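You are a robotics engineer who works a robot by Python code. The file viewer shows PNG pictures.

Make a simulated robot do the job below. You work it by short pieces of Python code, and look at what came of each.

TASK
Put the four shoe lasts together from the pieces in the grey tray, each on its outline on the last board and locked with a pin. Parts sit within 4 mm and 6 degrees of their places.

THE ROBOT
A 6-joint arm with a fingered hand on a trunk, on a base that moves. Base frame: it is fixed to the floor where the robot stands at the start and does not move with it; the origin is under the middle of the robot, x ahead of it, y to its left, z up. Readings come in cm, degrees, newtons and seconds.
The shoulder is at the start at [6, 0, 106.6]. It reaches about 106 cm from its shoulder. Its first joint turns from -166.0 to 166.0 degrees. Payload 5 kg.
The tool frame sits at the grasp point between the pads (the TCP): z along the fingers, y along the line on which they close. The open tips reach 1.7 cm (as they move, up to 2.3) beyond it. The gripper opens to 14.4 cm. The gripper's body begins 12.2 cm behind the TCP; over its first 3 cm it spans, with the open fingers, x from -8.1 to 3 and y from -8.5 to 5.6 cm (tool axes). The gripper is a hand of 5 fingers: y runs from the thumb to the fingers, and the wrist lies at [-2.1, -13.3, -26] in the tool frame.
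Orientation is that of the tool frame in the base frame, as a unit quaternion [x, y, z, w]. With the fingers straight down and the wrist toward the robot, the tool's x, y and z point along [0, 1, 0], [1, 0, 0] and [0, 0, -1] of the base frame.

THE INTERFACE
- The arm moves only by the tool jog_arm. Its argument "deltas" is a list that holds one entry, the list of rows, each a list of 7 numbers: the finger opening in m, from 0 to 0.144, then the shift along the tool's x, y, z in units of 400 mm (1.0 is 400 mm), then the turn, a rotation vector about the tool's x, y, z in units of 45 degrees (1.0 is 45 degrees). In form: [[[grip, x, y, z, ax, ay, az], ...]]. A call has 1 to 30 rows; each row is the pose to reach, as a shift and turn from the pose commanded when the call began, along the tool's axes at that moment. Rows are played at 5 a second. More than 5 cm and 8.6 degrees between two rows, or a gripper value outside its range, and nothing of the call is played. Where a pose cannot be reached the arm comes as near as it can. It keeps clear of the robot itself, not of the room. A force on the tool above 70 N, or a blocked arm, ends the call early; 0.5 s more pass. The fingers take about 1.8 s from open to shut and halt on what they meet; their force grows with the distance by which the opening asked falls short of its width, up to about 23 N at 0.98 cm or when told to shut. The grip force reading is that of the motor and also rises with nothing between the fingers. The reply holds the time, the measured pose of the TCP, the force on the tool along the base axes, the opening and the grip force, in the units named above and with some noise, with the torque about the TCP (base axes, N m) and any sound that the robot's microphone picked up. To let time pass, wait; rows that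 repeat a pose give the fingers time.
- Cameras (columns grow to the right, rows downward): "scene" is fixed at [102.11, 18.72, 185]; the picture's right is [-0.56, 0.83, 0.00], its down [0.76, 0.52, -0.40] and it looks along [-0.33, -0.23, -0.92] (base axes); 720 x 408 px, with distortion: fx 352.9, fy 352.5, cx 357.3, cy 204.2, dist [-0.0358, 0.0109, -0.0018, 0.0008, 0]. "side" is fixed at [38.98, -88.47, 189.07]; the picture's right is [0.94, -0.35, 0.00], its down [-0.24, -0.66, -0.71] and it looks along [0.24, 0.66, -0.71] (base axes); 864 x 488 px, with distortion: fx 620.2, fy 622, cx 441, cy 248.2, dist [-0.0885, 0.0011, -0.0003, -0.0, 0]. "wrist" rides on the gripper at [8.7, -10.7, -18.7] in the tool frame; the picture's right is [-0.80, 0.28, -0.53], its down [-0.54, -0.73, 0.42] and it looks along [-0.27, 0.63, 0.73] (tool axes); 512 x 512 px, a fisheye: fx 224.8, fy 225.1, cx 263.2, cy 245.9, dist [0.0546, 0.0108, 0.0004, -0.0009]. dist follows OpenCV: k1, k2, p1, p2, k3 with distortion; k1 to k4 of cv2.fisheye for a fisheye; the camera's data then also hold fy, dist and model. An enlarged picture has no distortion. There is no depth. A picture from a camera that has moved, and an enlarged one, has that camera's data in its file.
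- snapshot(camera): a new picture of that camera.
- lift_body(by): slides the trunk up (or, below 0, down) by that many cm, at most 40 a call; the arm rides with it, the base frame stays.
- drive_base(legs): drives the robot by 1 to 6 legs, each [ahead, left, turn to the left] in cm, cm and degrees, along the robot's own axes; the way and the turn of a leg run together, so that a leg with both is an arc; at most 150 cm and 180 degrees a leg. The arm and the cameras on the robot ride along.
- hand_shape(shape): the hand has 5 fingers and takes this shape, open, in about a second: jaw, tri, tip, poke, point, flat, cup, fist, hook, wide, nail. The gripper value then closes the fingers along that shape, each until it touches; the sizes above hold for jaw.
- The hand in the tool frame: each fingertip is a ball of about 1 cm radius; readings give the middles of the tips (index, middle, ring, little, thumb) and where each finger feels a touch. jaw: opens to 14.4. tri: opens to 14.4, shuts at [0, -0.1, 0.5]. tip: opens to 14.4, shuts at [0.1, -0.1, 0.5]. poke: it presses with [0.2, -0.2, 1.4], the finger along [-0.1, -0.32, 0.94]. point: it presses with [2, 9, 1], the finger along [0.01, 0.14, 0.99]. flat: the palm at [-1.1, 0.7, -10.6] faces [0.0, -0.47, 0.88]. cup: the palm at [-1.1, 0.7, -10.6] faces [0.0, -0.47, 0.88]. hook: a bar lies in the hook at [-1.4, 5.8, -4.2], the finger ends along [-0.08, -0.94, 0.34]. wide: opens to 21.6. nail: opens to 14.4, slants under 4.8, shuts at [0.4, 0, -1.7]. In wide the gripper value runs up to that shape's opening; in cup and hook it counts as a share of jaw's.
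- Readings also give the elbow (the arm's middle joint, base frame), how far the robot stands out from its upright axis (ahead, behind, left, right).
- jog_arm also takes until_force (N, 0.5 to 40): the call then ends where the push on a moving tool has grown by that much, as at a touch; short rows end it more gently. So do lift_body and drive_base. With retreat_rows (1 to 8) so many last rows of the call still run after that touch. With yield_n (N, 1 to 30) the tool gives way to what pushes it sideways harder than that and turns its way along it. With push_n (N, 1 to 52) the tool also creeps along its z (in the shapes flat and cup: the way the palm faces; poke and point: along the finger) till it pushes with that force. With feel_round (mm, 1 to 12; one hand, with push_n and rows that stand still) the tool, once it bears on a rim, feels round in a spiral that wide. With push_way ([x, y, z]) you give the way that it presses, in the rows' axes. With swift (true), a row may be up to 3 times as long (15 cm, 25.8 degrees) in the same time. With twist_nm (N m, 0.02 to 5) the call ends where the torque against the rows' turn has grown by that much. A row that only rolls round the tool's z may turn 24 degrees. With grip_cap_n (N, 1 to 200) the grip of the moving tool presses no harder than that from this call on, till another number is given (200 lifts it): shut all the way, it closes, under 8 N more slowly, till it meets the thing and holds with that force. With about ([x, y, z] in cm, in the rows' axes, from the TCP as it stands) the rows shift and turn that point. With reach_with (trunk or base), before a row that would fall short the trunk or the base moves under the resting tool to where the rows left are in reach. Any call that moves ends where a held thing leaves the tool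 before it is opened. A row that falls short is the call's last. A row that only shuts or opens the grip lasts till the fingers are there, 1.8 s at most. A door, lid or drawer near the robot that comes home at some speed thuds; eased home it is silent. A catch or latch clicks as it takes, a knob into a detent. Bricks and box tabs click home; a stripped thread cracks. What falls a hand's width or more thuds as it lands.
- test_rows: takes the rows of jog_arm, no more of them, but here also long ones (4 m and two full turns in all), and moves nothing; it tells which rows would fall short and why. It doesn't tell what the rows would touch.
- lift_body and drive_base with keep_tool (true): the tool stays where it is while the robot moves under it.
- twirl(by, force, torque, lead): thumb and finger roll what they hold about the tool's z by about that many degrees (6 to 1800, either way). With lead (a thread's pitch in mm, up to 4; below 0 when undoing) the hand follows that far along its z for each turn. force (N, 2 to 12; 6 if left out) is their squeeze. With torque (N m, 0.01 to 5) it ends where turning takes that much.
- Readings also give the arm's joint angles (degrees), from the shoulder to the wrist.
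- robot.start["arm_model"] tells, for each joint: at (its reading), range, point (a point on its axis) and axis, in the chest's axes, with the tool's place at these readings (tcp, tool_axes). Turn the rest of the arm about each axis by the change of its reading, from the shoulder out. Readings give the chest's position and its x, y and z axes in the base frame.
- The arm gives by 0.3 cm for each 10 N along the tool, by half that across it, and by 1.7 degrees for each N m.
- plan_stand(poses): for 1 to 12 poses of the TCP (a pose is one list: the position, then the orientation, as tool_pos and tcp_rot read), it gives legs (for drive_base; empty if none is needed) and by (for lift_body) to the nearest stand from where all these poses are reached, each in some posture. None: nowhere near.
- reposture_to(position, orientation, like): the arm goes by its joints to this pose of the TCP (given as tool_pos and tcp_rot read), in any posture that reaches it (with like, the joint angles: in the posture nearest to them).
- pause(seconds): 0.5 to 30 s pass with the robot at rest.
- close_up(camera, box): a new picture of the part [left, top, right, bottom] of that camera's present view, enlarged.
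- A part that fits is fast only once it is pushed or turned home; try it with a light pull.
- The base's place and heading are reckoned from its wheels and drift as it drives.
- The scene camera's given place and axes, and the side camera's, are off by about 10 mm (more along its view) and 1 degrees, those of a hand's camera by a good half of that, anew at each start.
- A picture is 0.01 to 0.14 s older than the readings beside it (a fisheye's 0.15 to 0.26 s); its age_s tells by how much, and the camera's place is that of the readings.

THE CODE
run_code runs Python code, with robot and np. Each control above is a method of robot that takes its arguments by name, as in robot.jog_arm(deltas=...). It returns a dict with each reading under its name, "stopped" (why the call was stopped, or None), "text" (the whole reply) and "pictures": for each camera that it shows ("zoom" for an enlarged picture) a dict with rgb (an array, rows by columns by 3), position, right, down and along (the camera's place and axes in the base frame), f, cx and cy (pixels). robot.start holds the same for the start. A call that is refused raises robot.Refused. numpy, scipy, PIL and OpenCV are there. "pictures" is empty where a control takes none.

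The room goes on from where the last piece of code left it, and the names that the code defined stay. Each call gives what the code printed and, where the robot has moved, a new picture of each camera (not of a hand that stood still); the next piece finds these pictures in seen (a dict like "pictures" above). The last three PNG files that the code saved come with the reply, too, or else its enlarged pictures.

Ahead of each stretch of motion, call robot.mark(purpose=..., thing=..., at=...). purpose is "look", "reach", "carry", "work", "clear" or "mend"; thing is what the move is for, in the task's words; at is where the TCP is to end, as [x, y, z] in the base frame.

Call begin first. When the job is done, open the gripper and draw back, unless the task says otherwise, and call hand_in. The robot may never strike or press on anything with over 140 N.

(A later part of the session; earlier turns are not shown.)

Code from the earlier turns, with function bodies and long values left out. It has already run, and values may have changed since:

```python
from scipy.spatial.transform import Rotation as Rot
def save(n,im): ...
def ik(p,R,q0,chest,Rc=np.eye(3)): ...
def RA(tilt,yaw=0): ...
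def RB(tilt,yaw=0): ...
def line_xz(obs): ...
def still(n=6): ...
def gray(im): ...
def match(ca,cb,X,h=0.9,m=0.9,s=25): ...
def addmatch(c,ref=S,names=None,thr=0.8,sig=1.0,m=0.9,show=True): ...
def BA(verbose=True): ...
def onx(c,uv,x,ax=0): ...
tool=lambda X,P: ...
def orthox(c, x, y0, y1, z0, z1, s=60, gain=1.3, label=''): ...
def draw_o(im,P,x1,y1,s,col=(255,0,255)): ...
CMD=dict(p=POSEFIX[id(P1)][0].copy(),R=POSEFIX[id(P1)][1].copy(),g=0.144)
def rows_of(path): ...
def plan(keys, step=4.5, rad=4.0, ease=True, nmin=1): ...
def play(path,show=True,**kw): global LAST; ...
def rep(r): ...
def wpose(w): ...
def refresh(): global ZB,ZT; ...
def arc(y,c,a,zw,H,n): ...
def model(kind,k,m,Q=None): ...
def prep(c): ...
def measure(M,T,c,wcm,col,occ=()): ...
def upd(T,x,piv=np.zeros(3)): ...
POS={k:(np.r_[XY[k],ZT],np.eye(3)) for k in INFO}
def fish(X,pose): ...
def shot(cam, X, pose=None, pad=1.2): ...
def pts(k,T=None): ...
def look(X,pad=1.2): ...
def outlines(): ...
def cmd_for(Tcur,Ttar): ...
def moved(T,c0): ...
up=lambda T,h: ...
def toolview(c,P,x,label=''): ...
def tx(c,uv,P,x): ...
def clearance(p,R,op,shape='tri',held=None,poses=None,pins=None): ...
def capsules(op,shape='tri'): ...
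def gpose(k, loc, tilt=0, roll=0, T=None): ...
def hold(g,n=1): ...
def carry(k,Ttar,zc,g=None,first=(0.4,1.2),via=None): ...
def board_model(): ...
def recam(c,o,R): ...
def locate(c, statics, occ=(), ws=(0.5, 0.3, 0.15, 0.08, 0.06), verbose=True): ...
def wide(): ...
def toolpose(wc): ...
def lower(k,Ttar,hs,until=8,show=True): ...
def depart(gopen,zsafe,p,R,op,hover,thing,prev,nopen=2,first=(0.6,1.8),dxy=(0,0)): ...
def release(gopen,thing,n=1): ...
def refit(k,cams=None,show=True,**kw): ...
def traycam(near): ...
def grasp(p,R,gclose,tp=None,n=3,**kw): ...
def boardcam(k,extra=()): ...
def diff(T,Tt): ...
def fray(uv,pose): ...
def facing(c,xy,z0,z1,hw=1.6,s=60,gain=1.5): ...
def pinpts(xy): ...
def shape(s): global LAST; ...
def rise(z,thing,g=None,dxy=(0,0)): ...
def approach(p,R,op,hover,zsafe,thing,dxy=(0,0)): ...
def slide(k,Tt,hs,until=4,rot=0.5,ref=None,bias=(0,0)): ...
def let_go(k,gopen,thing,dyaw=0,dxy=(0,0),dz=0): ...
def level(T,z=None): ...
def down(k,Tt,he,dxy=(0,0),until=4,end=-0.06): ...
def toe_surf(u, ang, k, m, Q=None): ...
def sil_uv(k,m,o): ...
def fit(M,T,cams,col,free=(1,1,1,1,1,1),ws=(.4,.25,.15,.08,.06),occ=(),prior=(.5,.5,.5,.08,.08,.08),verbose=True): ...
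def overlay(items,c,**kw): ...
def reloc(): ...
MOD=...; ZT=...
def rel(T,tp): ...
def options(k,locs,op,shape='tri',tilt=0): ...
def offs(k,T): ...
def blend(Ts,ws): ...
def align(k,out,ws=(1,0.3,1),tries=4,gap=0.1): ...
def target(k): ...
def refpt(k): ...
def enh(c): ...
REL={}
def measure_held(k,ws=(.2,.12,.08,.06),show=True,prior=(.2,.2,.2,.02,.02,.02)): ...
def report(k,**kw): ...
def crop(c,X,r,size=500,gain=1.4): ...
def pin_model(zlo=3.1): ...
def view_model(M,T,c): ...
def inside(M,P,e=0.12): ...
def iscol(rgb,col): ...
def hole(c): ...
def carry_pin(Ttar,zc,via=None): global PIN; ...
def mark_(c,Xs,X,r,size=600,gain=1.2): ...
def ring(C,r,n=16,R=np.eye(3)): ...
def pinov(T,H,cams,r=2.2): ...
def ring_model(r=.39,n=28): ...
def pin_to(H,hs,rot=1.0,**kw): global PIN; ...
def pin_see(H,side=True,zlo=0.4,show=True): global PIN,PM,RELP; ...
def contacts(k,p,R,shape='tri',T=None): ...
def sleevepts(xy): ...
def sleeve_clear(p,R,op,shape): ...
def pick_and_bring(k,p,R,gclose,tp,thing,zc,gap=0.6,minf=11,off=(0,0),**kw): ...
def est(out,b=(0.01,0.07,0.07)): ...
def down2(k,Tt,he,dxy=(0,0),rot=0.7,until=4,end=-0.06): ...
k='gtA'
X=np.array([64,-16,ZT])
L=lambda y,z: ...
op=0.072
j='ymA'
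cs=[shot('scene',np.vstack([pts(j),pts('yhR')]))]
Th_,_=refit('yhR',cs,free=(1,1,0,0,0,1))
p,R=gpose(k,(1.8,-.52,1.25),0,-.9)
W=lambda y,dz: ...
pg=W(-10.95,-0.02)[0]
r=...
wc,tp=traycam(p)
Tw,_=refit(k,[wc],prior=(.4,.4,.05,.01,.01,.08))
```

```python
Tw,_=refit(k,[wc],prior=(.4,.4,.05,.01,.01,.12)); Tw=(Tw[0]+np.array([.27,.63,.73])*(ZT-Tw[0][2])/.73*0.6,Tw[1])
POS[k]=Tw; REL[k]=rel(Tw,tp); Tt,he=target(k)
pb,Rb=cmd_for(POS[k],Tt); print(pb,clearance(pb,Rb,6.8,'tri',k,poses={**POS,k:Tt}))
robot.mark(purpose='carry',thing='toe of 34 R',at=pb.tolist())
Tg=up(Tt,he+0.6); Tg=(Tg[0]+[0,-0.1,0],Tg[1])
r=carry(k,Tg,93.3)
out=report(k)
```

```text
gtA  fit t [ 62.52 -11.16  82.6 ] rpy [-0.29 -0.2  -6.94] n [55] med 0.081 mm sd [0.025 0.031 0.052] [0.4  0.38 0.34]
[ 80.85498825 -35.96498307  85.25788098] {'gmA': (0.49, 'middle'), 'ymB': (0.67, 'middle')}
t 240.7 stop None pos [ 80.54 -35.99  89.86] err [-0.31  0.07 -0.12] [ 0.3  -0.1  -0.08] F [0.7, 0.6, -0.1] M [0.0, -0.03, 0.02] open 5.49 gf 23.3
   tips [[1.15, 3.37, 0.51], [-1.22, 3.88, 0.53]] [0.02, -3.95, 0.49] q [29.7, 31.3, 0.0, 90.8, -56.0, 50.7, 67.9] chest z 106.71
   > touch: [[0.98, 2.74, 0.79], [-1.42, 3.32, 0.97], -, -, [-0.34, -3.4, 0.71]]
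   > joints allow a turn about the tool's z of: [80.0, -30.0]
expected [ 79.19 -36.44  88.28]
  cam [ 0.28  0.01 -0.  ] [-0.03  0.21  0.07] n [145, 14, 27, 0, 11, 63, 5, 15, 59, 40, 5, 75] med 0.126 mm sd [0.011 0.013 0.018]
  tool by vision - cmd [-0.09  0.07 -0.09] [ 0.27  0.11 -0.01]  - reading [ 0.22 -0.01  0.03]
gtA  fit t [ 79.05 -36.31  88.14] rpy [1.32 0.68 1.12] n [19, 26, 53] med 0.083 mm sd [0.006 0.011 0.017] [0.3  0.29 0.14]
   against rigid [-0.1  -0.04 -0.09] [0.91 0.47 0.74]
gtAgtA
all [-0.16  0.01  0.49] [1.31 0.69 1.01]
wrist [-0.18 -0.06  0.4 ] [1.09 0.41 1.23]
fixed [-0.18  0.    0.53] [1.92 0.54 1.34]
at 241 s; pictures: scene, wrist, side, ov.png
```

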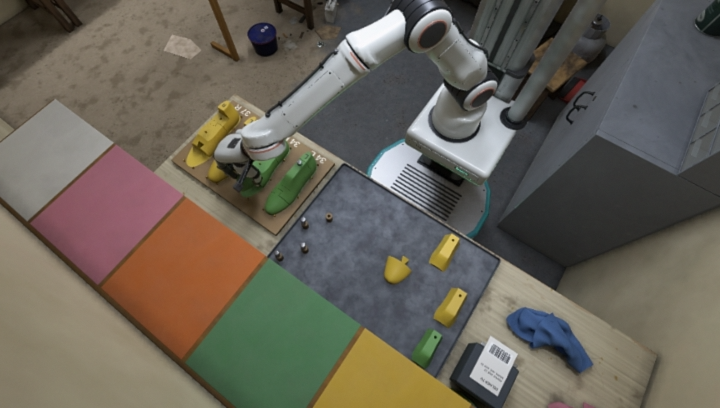

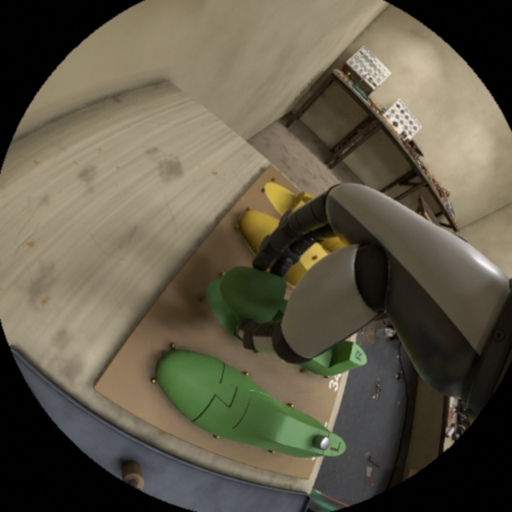

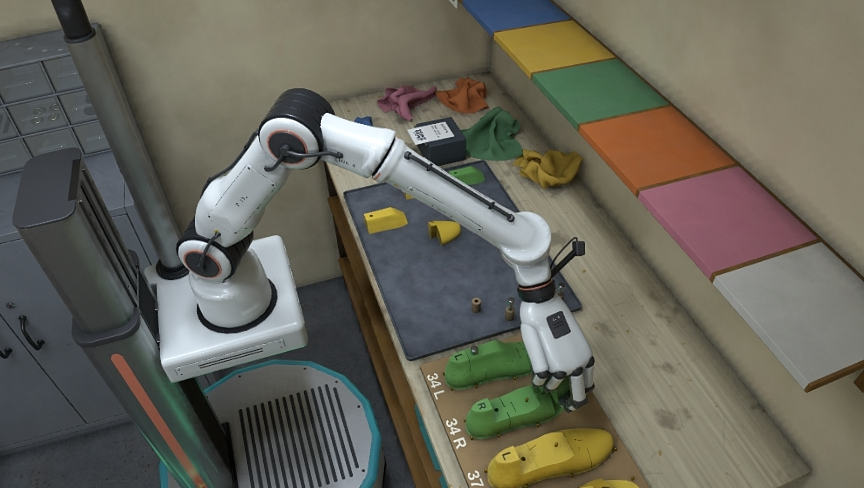

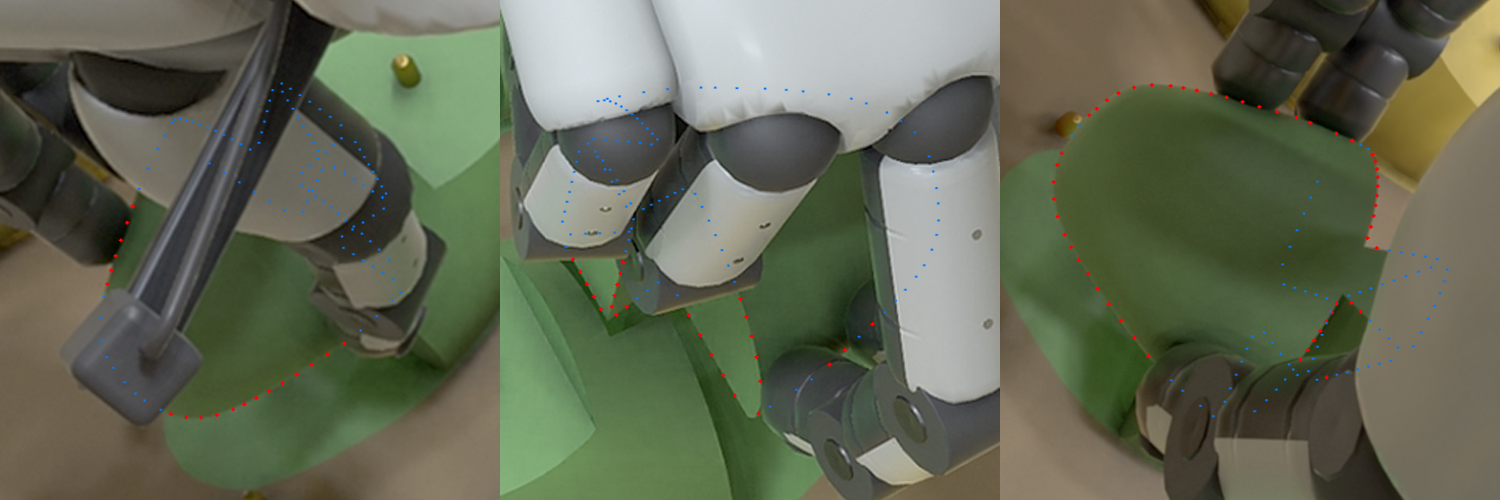

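```python
POS[k]=blend(out,(1,.3,.5)); print(offs(k,POS[k]))
r=slide(k,Tt,[he+0.33,he+0.13,he+0.13],until=None,rot=0.8,ref=refpt(k),bias=(0.0,0.0))
out=report(k); print(offs(k,blend(out,(1,.3,.5))))
```

```text
[-0.16829805 -0.00396499  0.48683642]
t 241.5 stop None pos [ 80.85 -36.06  89.59] err [-0.15  0.01 -0.07] [ 0.22 -0.26 -0.09] F [0.3, -0.5, -1.5] M [0.01, 0.02, 0.01] open 5.49 gf 22.8
   tips [[1.15, 3.37, 0.51], [-1.22, 3.88, 0.53]] [0.02, -3.95, 0.49] q [29.1, 31.4, 0.0, 91.6, -58.4, 50.2, 72.0] chest z 106.71
   > touch: [[1.0, 2.75, 0.81], [-1.41, 3.33, 0.81], -, -, [-0.29, -3.28, 0.72]]
   > joints allow a turn about the tool's z of: [80.0, -30.0]
  cam [0.19 0.12 0.08] [-0.06  0.04 -0.02] n [147, 17, 33, 0, 11, 61, 2, 17, 57, 40, 3, 75] med 0.131 mm sd [0.011 0.013 0.019]
  tool by vision - cmd [0.03 0.11 0.02] [ 0.17 -0.22 -0.11]  - reading [0.17 0.1  0.1 ]
gtA  fit t [ 79.3  -36.31  87.88] rpy [ 0.15 -0.06  0.01] n [21, 27, 52] med 0.081 mm sd [0.006 0.011 0.016] [0.29 0.28 0.14]
   against rigid [-0.03 -0.02 -0.04] [ 0.09  0.06 -0.09]
gtAgtA
all [0.11 0.04 0.2 ] [ 0.15 -0.06 -0.09]
wrist [ 0.1  -0.02  0.12] [-0.11 -0.5   0.15]
fixed [0.1  0.04 0.22] [ 0.74 -0.31  0.32]
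[0.10777856 0.02731374 0.19050831]
at 242 s; pictures: scene, wrist, side, ov.png
```

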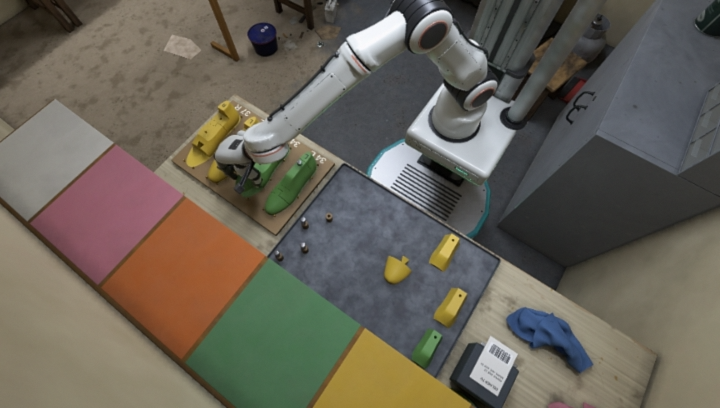

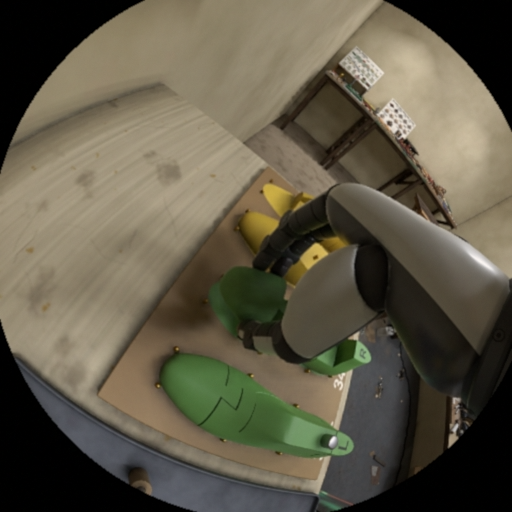

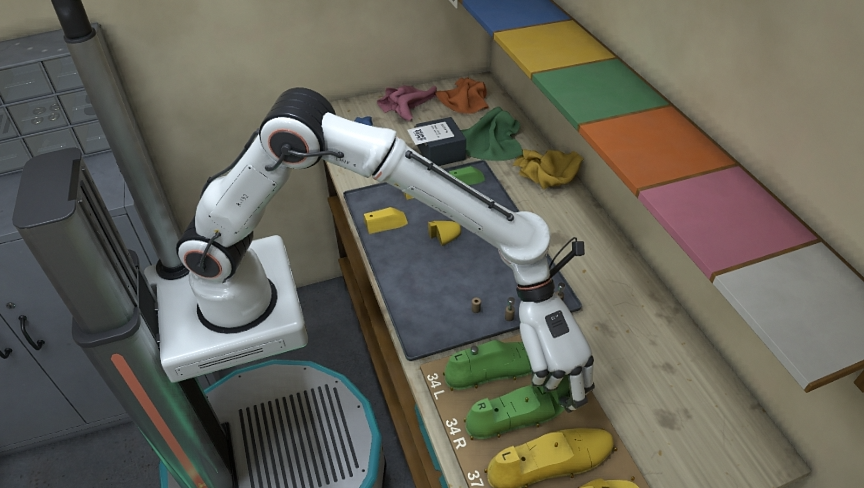

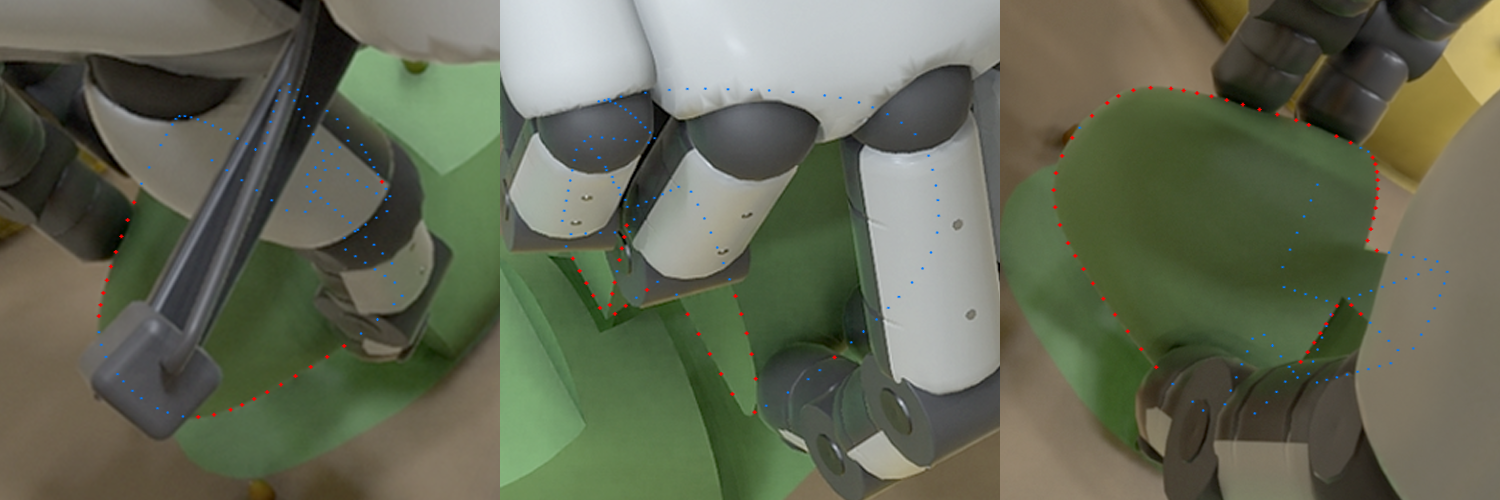

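```python
POS[k]=blend(out,(1,.3,.5))
r=slide(k,Tt,[he+0.13,he+0.05,he+0.05],until=None,rot=0.0,ref=refpt(k),bias=(0.03,0.005))
out=report(k); d=offs(k,blend(out,(1,.3,.5))); print(d)
```

```text
t 242.2 stop None pos [ 80.69 -36.05  89.35] err [-0.23  0.04 -0.17] [ 0.22 -0.26 -0.09] F [-0.2, -1.0, 0.2] M [0.01, 0.0, 0.0] open 5.49 gf 23.2
   tips [[1.15, 3.37, 0.51], [-1.22, 3.88, 0.53]] [0.02, -3.95, 0.49] q [29.2, 31.5, 0.0, 91.7, -58.5, 50.0, 72.2] chest z 106.71
   > touch: [[0.95, 2.71, 0.84], [-1.48, 3.33, 0.91], -, -, [-0.27, -3.3, 0.67]]
   > joints allow a turn about the tool's z of: [80.0, -30.0]
  cam [0.29 0.06 0.18] [-0.05  0.08  0.01] n [136, 16, 33, 0, 15, 61, 2, 18, 58, 38, 5, 75] med 0.132 mm sd [0.011 0.014 0.02 ]
  tool by vision - cmd [0.04 0.09 0.02] [ 0.18 -0.18 -0.09]  - reading [0.27 0.05 0.2 ]
gtA  fit t [ 79.25 -36.35  87.75] rpy [ 0.18 -0.25  0.16] n [20, 27, 51] med 0.064 mm sd [0.006 0.011 0.015] [0.28 0.27 0.13]
   against rigid [0.02 0.   0.  ] [ 0.02 -0.22  0.12]
gtAgtA
all [ 0.06 -0.01  0.06] [ 0.18 -0.24  0.06]
wrist [ 0.04 -0.05 -0.  ] [-0.01 -0.48  0.12]
fixed [ 0.05 -0.01  0.09] [ 0.89 -0.44  0.37]
[ 0.05598786 -0.0144717   0.05715968]
at 242 s; pictures: scene, wrist, side, ov.png
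```

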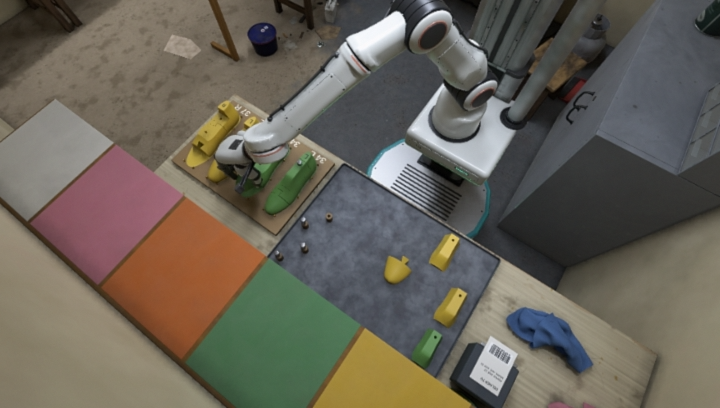

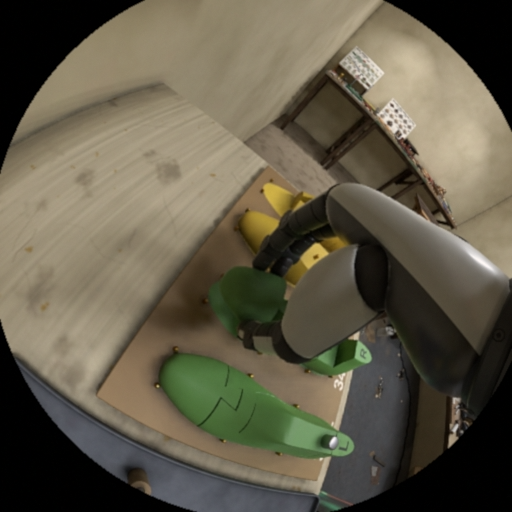

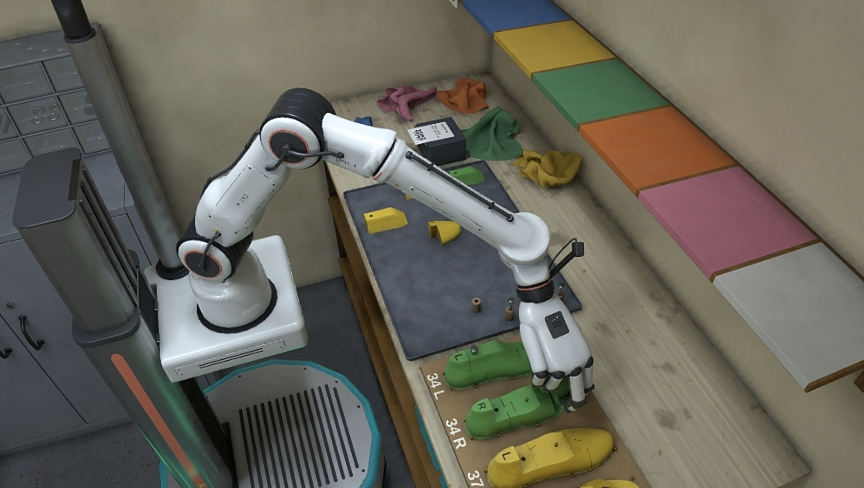

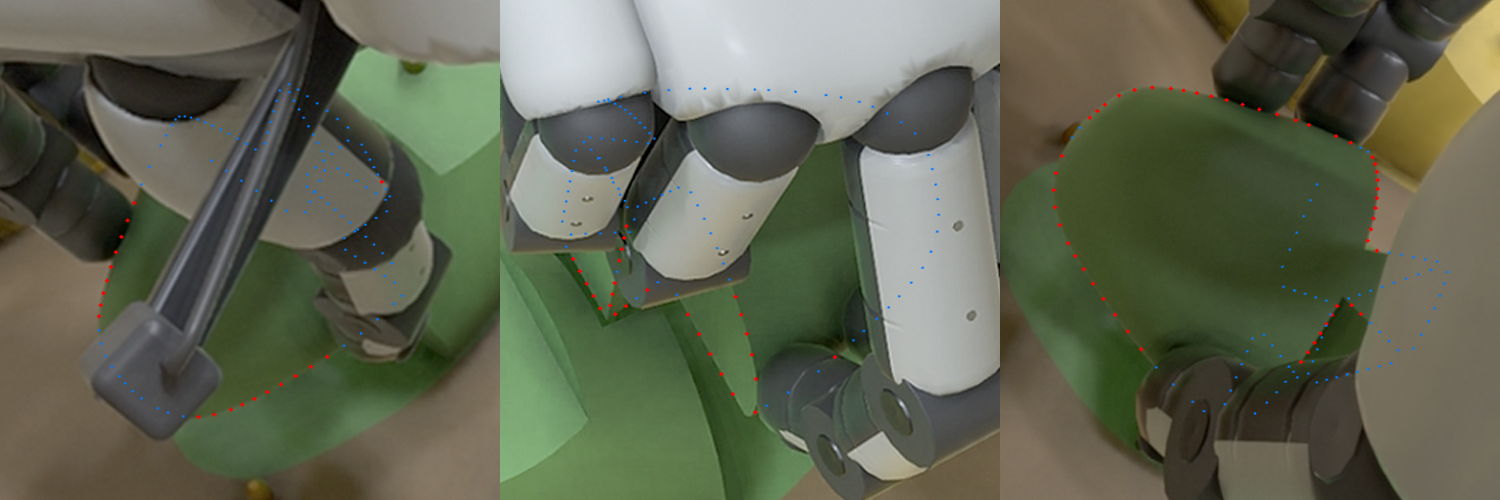

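```python
POS[k]=blend(out,(1,.3,.5))
r=down2(k,Tt,he,(-0.04,0.01),rot=0.0,until=3.5)
out=report(k); print(diff(blend(out,(1,.5,.3)),Tt))
X=POS['gmA'][0]+[0,0,4]; c=shot('side',[X],pad=3); c2=shot('scene',[X],pad=3)
save('z',np.hstack([mark_(c,[],X,3),mark_(c2,[],X,3)]))
```

```text
t 245.2 stop None pos [ 80.8  -36.01  85.3 ] err [-0.08  0.07  0.02] [ 0.12 -0.38  0.02] F [0.4, -2.3, 1.0] M [0.04, 0.02, 0.05] open 5.49 gf 23.2
   tips [[1.15, 3.37, 0.51], [-1.22, 3.88, 0.53]] [0.17, -3.91, 0.41] q [29.1, 34.8, 0.0, 92.9, -61.4, 46.3, 78.4] chest z 106.72
   > touch: [[1.01, 2.69, 0.81], [-1.37, 3.25, 0.78], -, -, [-0.15, -3.35, 0.73]]
   > joints allow a turn about the tool's z of: [80.0, -30.0]
  cam [ 0.18 -0.04  0.02] [ 0.02  0.19 -0.04] n [121, 13, 52, 0, 0, 52, 30, 21, 59, 40, 7, 71] med 0.112 mm sd [0.008 0.011 0.016]
  tool by vision - cmd [0.03 0.04 0.06] [ 0.14 -0.19 -0.01]  - reading [ 0.11 -0.03  0.04]
gtA  fit t [ 79.28 -36.3   83.59] rpy [ 0.65 -0.24 -1.05] n [15, 8, 42] med 0.068 mm sd [0.013 0.022 0.029] [0.38 0.37 0.25]
   against rigid [0.07 0.09 0.05] [ 0.5   0.01 -1.28]
gtAgtA
all [ 0.11  0.06 -4.09] [ 0.64 -0.25 -1.15]
wrist [ 0.07  0.02 -4.14] [ 0.45 -0.07 -1.01]
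fixed [ 0.13  0.1  -4.07] [ 1.36 -0.69 -1.12]
(array([0.08, 0.04, 0.02]), array([ 0.71, -0.27, -1.11]))
at 245 s; pictures: scene, wrist, side, ov.png, z.png
```

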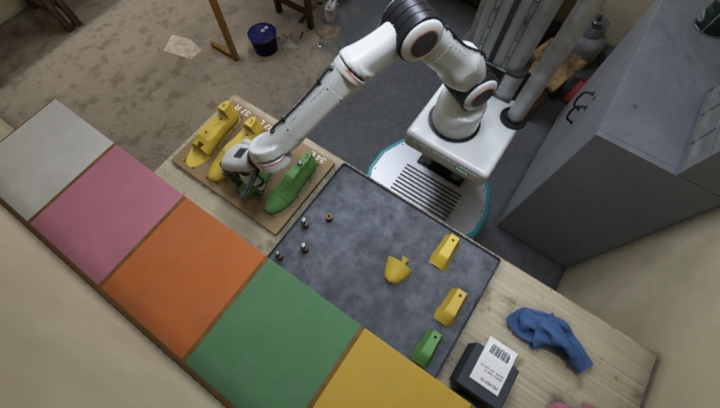

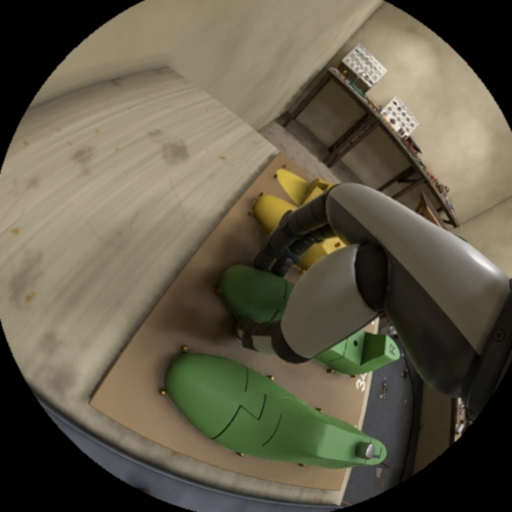

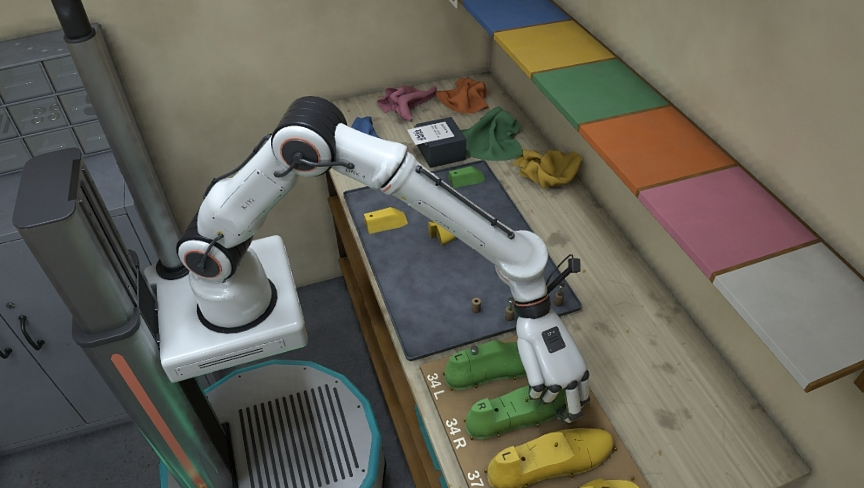

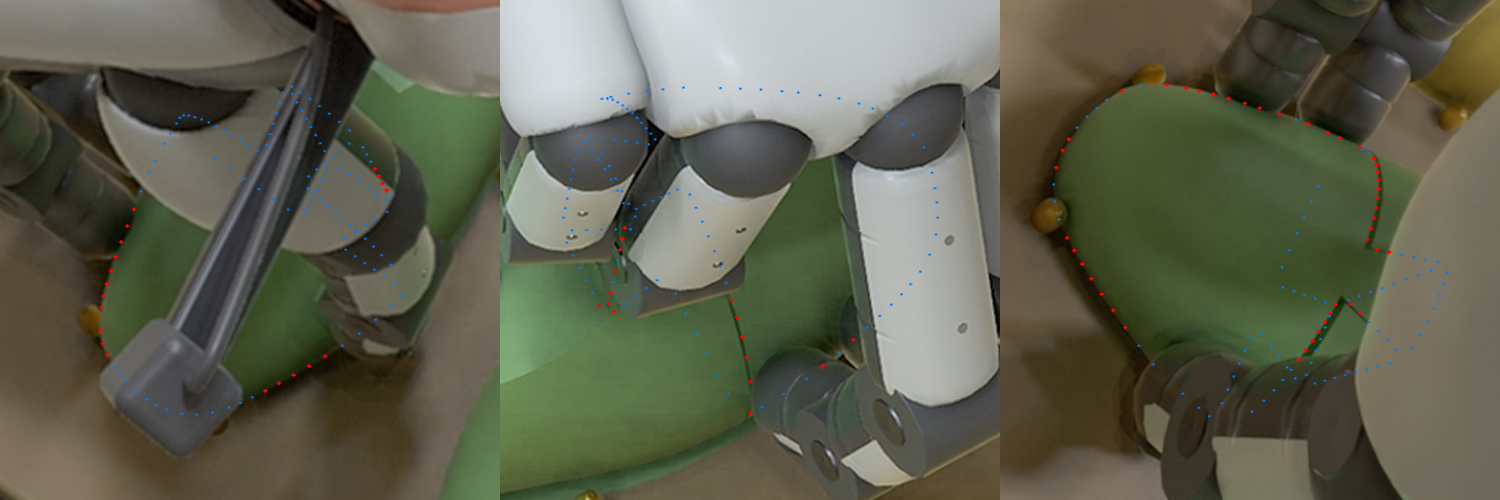

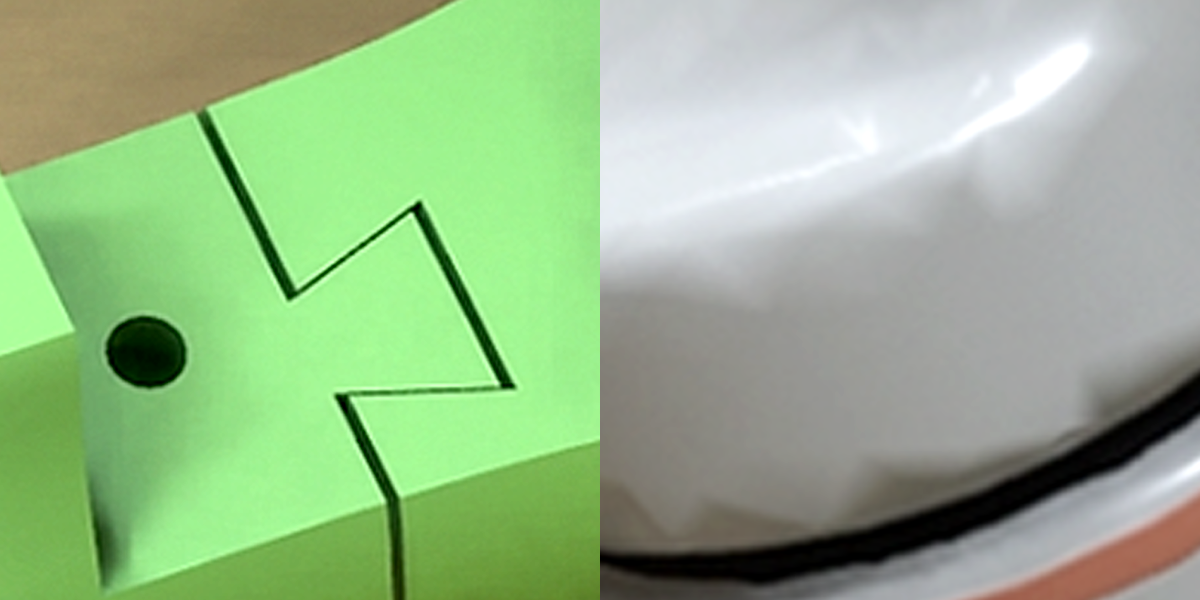

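```python
POS[k]=blend(out,(1,.5,.3)); c0=(CMD['p'].copy(),CMD['R'].copy())
T=POS[k]; Tn=(T[0]+[-0.19,-0.04,0],Rot.from_euler('z',0.6,degrees=True).as_matrix()@T[1]); pn,Rn=cmd_for(T,Tn)
robot.mark(purpose='work',thing='toe of 34 R',at=pn.tolist())
r=play([((c0[0]+pn)/2,Rn,CMD['g']),(pn,Rn,CMD['g']),(pn,Rn,CMD['g'])]); POS[k]=moved(T,c0)
out=report(k); print(diff(blend(out,(1,.5,.3)),Tt))
X=POS['gmA'][0]+[0,0,4]; c=shot('side',[X],pad=8)
for j in ('ghR','gmA'):
    T_,_=refit(j,[c],free=(1,1,0,0,0,1),ws=(.12,.08,.06)); print(diff(T_,POS[j]))
save('z',np.hstack([mark_(c,[],X,3)]))
```

```text
t 245.9 stop None pos [ 80.73 -36.14  85.3 ] err [ 0.04 -0.03  0.02] [ 0.34 -0.25  0.  ] F [2.3, -1.8, 2.3] M [0.03, -0.01, -0.02] open 5.52 gf 22.9
   tips [[1.15, 3.37, 0.51], [-1.28, 3.88, 0.51]] [0.11, -3.9, 0.45] q [29.3, 34.5, 0.0, 93.2, -61.1, 45.7, 78.0] chest z 106.72
   > touch: [[1.06, 2.74, 0.7], [-1.43, 3.25, 0.8], -, -, [-0.21, -3.32, 0.78]]
   > joints allow a turn about the tool's z of: [80.0, -30.0]
  cam [0.13 0.17 0.  ] [-0.11 -0.   -0.11] n [134, 14, 52, 0, 0, 54, 32, 23, 54, 40, 6, 76] med 0.114 mm sd [0.008 0.011 0.016]
  tool by vision - cmd [0.15 0.12 0.04] [ 0.23 -0.26 -0.1 ]  - reading [0.11 0.15 0.03]
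gtA  fit t [ 79.19 -36.32  83.52] rpy [-0.23 -0.65 -0.55] n [17, 4, 43] med 0.071 mm sd [0.019 0.028 0.045] [0.41 0.4  0.32]
   against rigid [-0.02 -0.06 -0.05] [-0.97 -0.34 -0.02]
gtAgtA
all [ 0.02  0.03 -4.18] [-0.23 -0.65 -0.65]
wrist [-0.01 -0.02 -4.25] [-0.59 -0.69 -0.51]
fixed [ 0.03  0.04 -4.12] [-0.26 -0.62 -0.45]
(array([ 0.  ,  0.01, -0.05]), array([-0.34, -0.66, -0.58]))
ghR  fit h [ 68.28 -36.37  83.55] rpy [ 0.    0.   -0.26] n [82] med 0.073 mm sd [0.005 0.006 0.   ] [0.   0.   0.15]
(array([0., 0., 0.]), array([ 0.  ,  0.  , -0.18]))
gmA  fit m [ 69.97 -36.35  83.56] rpy [0.   0.   0.11] n [67] med 0.065 mm sd [0.006 0.008 0.   ] [0.   0.   0.17]
(array([0.  , 0.01, 0.  ]), array([0.  , 0.  , 0.01]))
at 246 s; pictures: scene, wrist, side, ov.png, z.png
```

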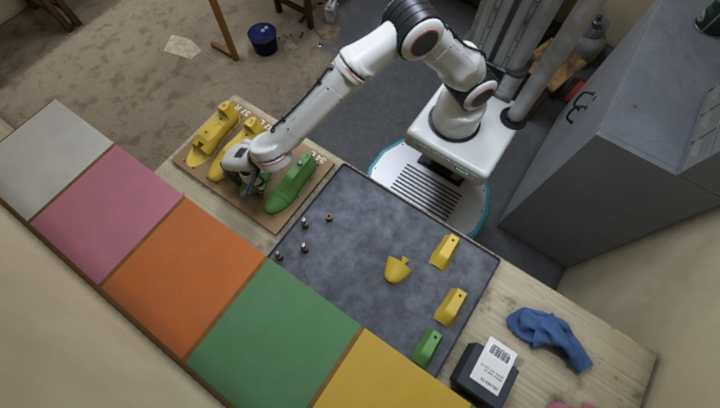

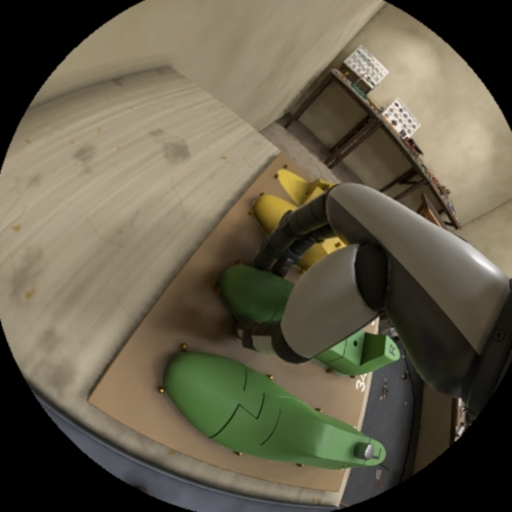

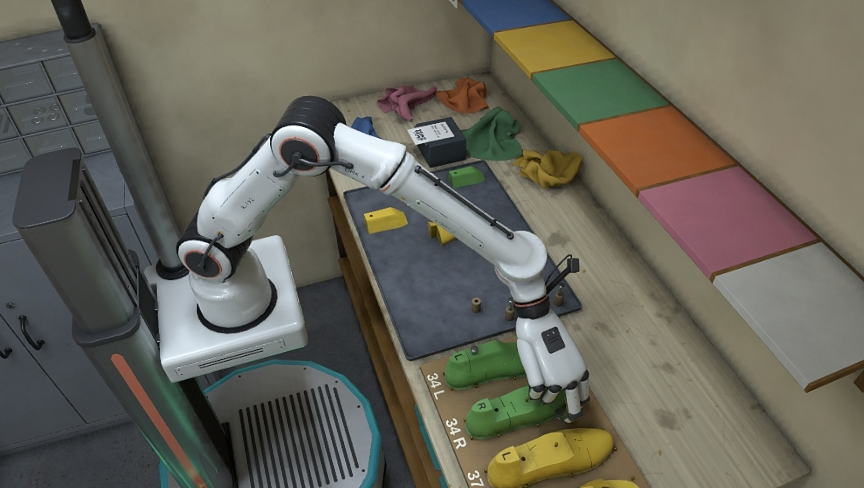

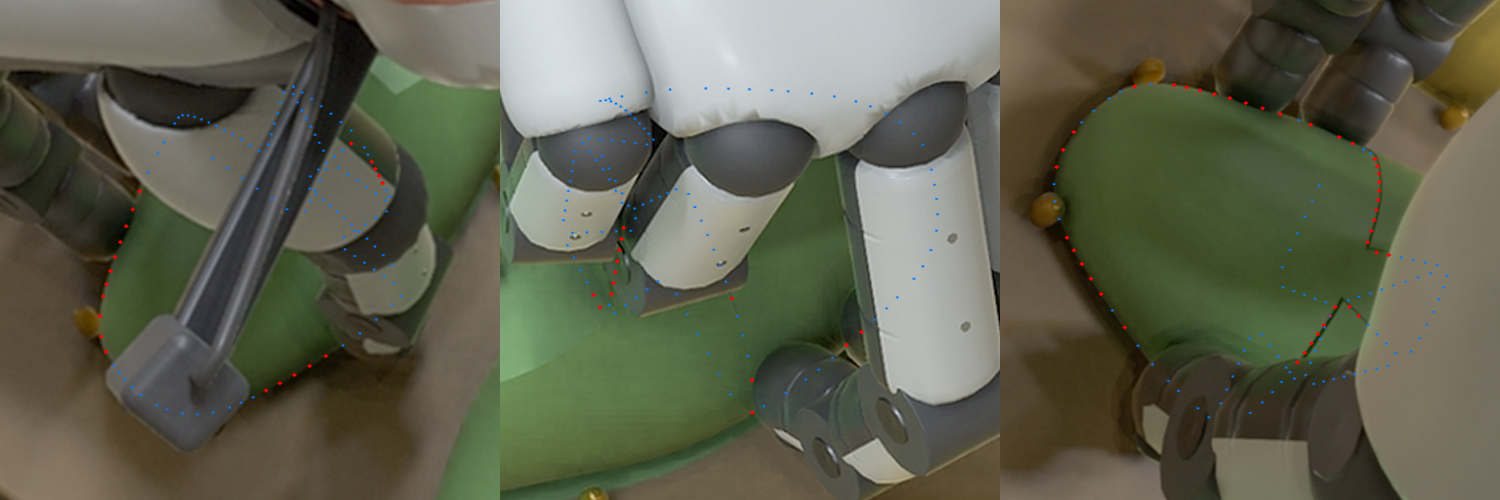

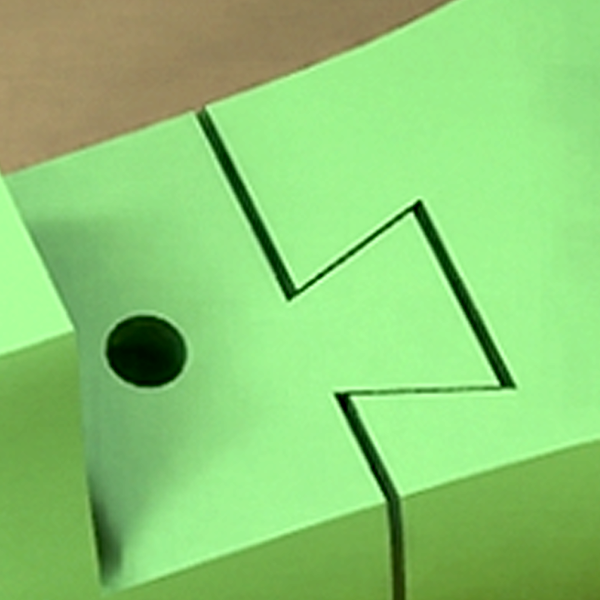

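```python
pn=CMD['p']+[-0.12,0,0.02]
robot.mark(purpose='work',thing='toe of 34 R',at=pn.tolist())
r=play([(pn,CMD['R'],CMD['g'])]*2)
c=shot('side',[X],pad=8)
for j in ('ghR','gmA'):
    T_,_=refit(j,[c],free=(1,1,0,0,0,1),ws=(.12,.08,.06)); print(diff(T_,POS[j]))
save('z',np.hstack([mark_(c,[],X,3)]))
```

```text
t 246.5 stop None pos [ 80.59 -36.1   85.19] err [ 0.02  0.01 -0.11] [ 0.34 -0.25  0.  ] F [2.0, -1.1, 1.5] M [0.05, -0.05, -0.01] open 5.48 gf 23.1
   tips [[1.32, 3.41, 0.55], [-1.24, 3.83, 0.44]] [0.11, -3.9, 0.45] q [29.4, 34.3, 0.0, 93.6, -61.1, 45.5, 78.1] chest z 106.71
   > touch: [[1.13, 2.68, 0.77], [-1.39, 3.22, 0.79], -, -, [-0.16, -3.24, 0.71]]
   > joints allow a turn about the tool's z of: [80.0, -30.0]
ghR  fit h [ 68.27 -36.37  83.55] rpy [ 0.   0.  -0.2] n [81] med 0.062 mm sd [0.005 0.006 0.   ] [0.   0.   0.14]
(array([0.  , 0.01, 0.  ]), array([ 0.  ,  0.  , -0.11]))
gmA  fit m [ 69.94 -36.33  83.56] rpy [ 0.    0.   -0.11] n [68] med 0.053 mm sd [0.006 0.008 0.   ] [0.   0.   0.15]
(array([-0.03,  0.03,  0.  ]), array([ 0.  ,  0.  , -0.22]))
at 247 s; pictures: scene, wrist, side, z.png
```

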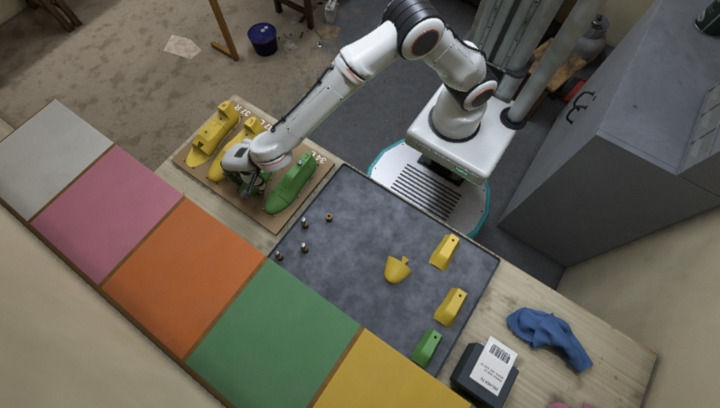

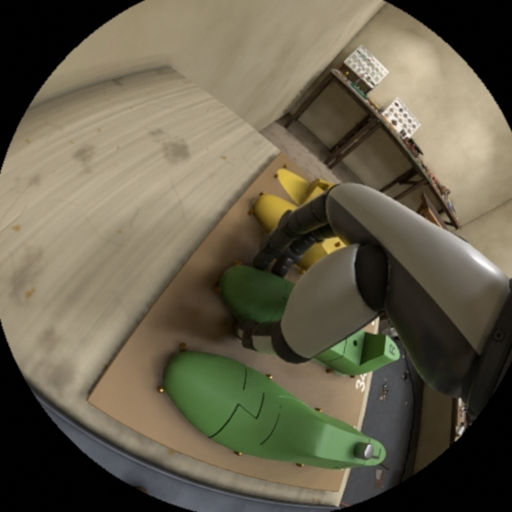

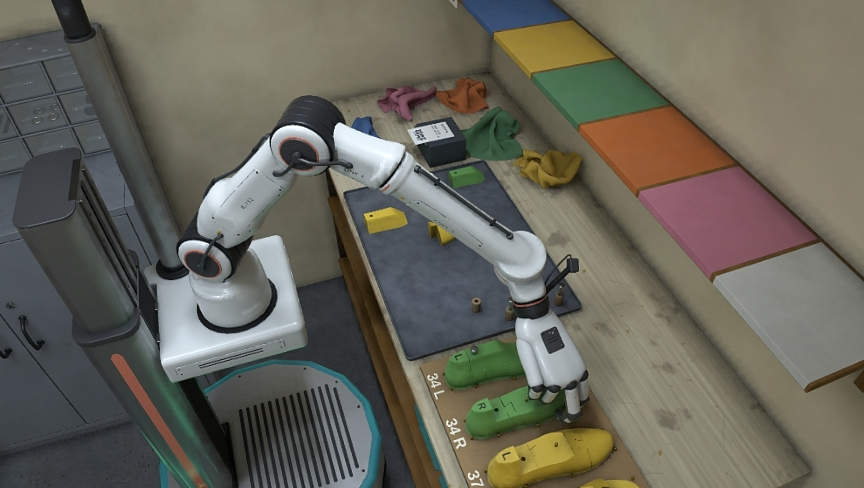

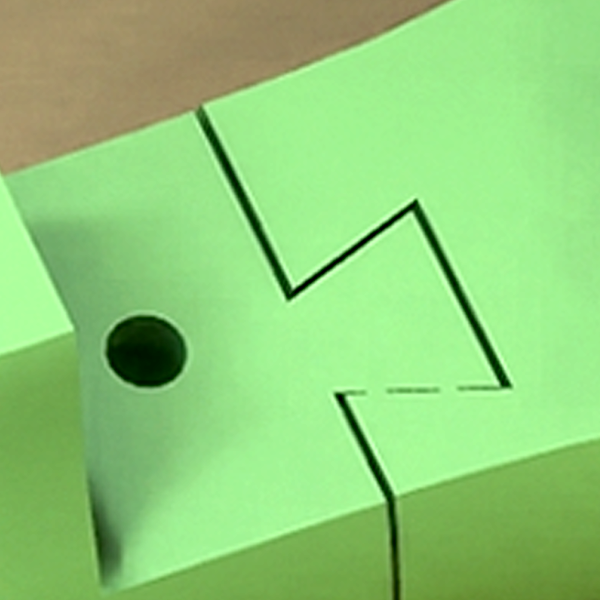

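```python
POS['gmA']=T_; POS[k]=(Tt[0]+[-0.05,0,0],Tt[1])
k='ytB'; p,R=gpose(k,(1.8,-.52,1.25),0,-.9); op=0.078
options(k,[((1.8,-.52,1.25),-.9)],7.8)
r=release(0.068,'toe of 34 R')
r=depart(0.068,92.6,p,R,op,3.0,'toe of 37 R','toe of 34 R',nopen=0)
for j in ('gmA','gtA'):
    T_,cs=refit(j,free=(1,1,1,0,0,1)); print(diff(T_,POS[j]),diff(T_,target(j)[0])); POS[j]=T_
wc,tp=traycam(p); Tw,_=refit(k,[wc],free=(1,1,0,0,0,1)); print(diff(Tw,POS[k]))
PP_=np.vstack([pts('gmA'),pts('gtA')])
save('ov',np.hstack([overlay([(MOD[k],Tw,k[0])],wc,size=600,pad=120)]+[overlay([(MOD[j],POS[j],j[0]) for j in ('gmA','gtA')],c,size=600,pad=30) for c in [shot('scene',PP_),shot('side',PP_)]]))
```

```text
(1.8, -0.52, 1.25) -0.9 tray {} board {'ymA': (0.15, 'middle'), 'ytA': (0.79, 'thumb')}
t 252.7 stop None pos [76.9  15.63 87.55] err [-0.06 -0.11  0.19] [ 0.36 -0.11  0.03] F [-0.2, -0.3, -0.5] M [0.01, 0.0, -0.02] open 7.76 gf 0.0
   tips [[1.25, 4.88, 0.6], [-1.2, 4.92, 0.56]] [0.03, -5.03, 0.45] q [-25.4, 26.2, 0.0, 102.7, -58.4, 85.0, 107.5] chest z 106.56
   > joints allow a turn about the tool's z of: [120.0, -90.0]
gmA  fit m [ 69.89 -36.32  83.57] rpy [ 0.    0.   -0.16] n [108, 91] med 0.106 mm sd [0.005 0.004 0.006] [0.   0.   0.07]
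(array([-0.04,  0.01,  0.01]), array([ 0.  ,  0.  , -0.05])) (array([0.  , 0.06, 0.01]), array([ 0.  ,  0.  , -0.08]))
gtA  fit t [ 79.06 -36.3   83.54] rpy [0.   0.   0.29] n [69, 50] med 0.104 mm sd [0.007 0.012 0.013] [0.   0.   0.21]
(array([-0.08,  0.04, -0.02]), array([0.  , 0.  , 0.18])) (array([-0.05,  0.04, -0.03]), array([0.  , 0.  , 0.45]))
  cam [ 0.07  0.04 -0.06] [-0.04  0.15 -0.13] n [49, 80, 83, 119] med 0.088 mm sd [0.014 0.022 0.01 ]
  tool by vision - cmd [-0.06 -0.06  0.16] [ 0.32  0.03 -0.1 ]  - reading [-0.    0.05 -0.03]
ytB  fit t [75.16 15.24 82.66] rpy [ 0.   0.  -0.1] n [88] med 0.098 mm sd [0.006 0.008 0.   ] [0.   0.   0.17]
(array([0.  , 0.01, 0.  ]), array([0.  , 0.  , 0.05]))
at 253 s; pictures: scene, wrist, side, ov.png
```

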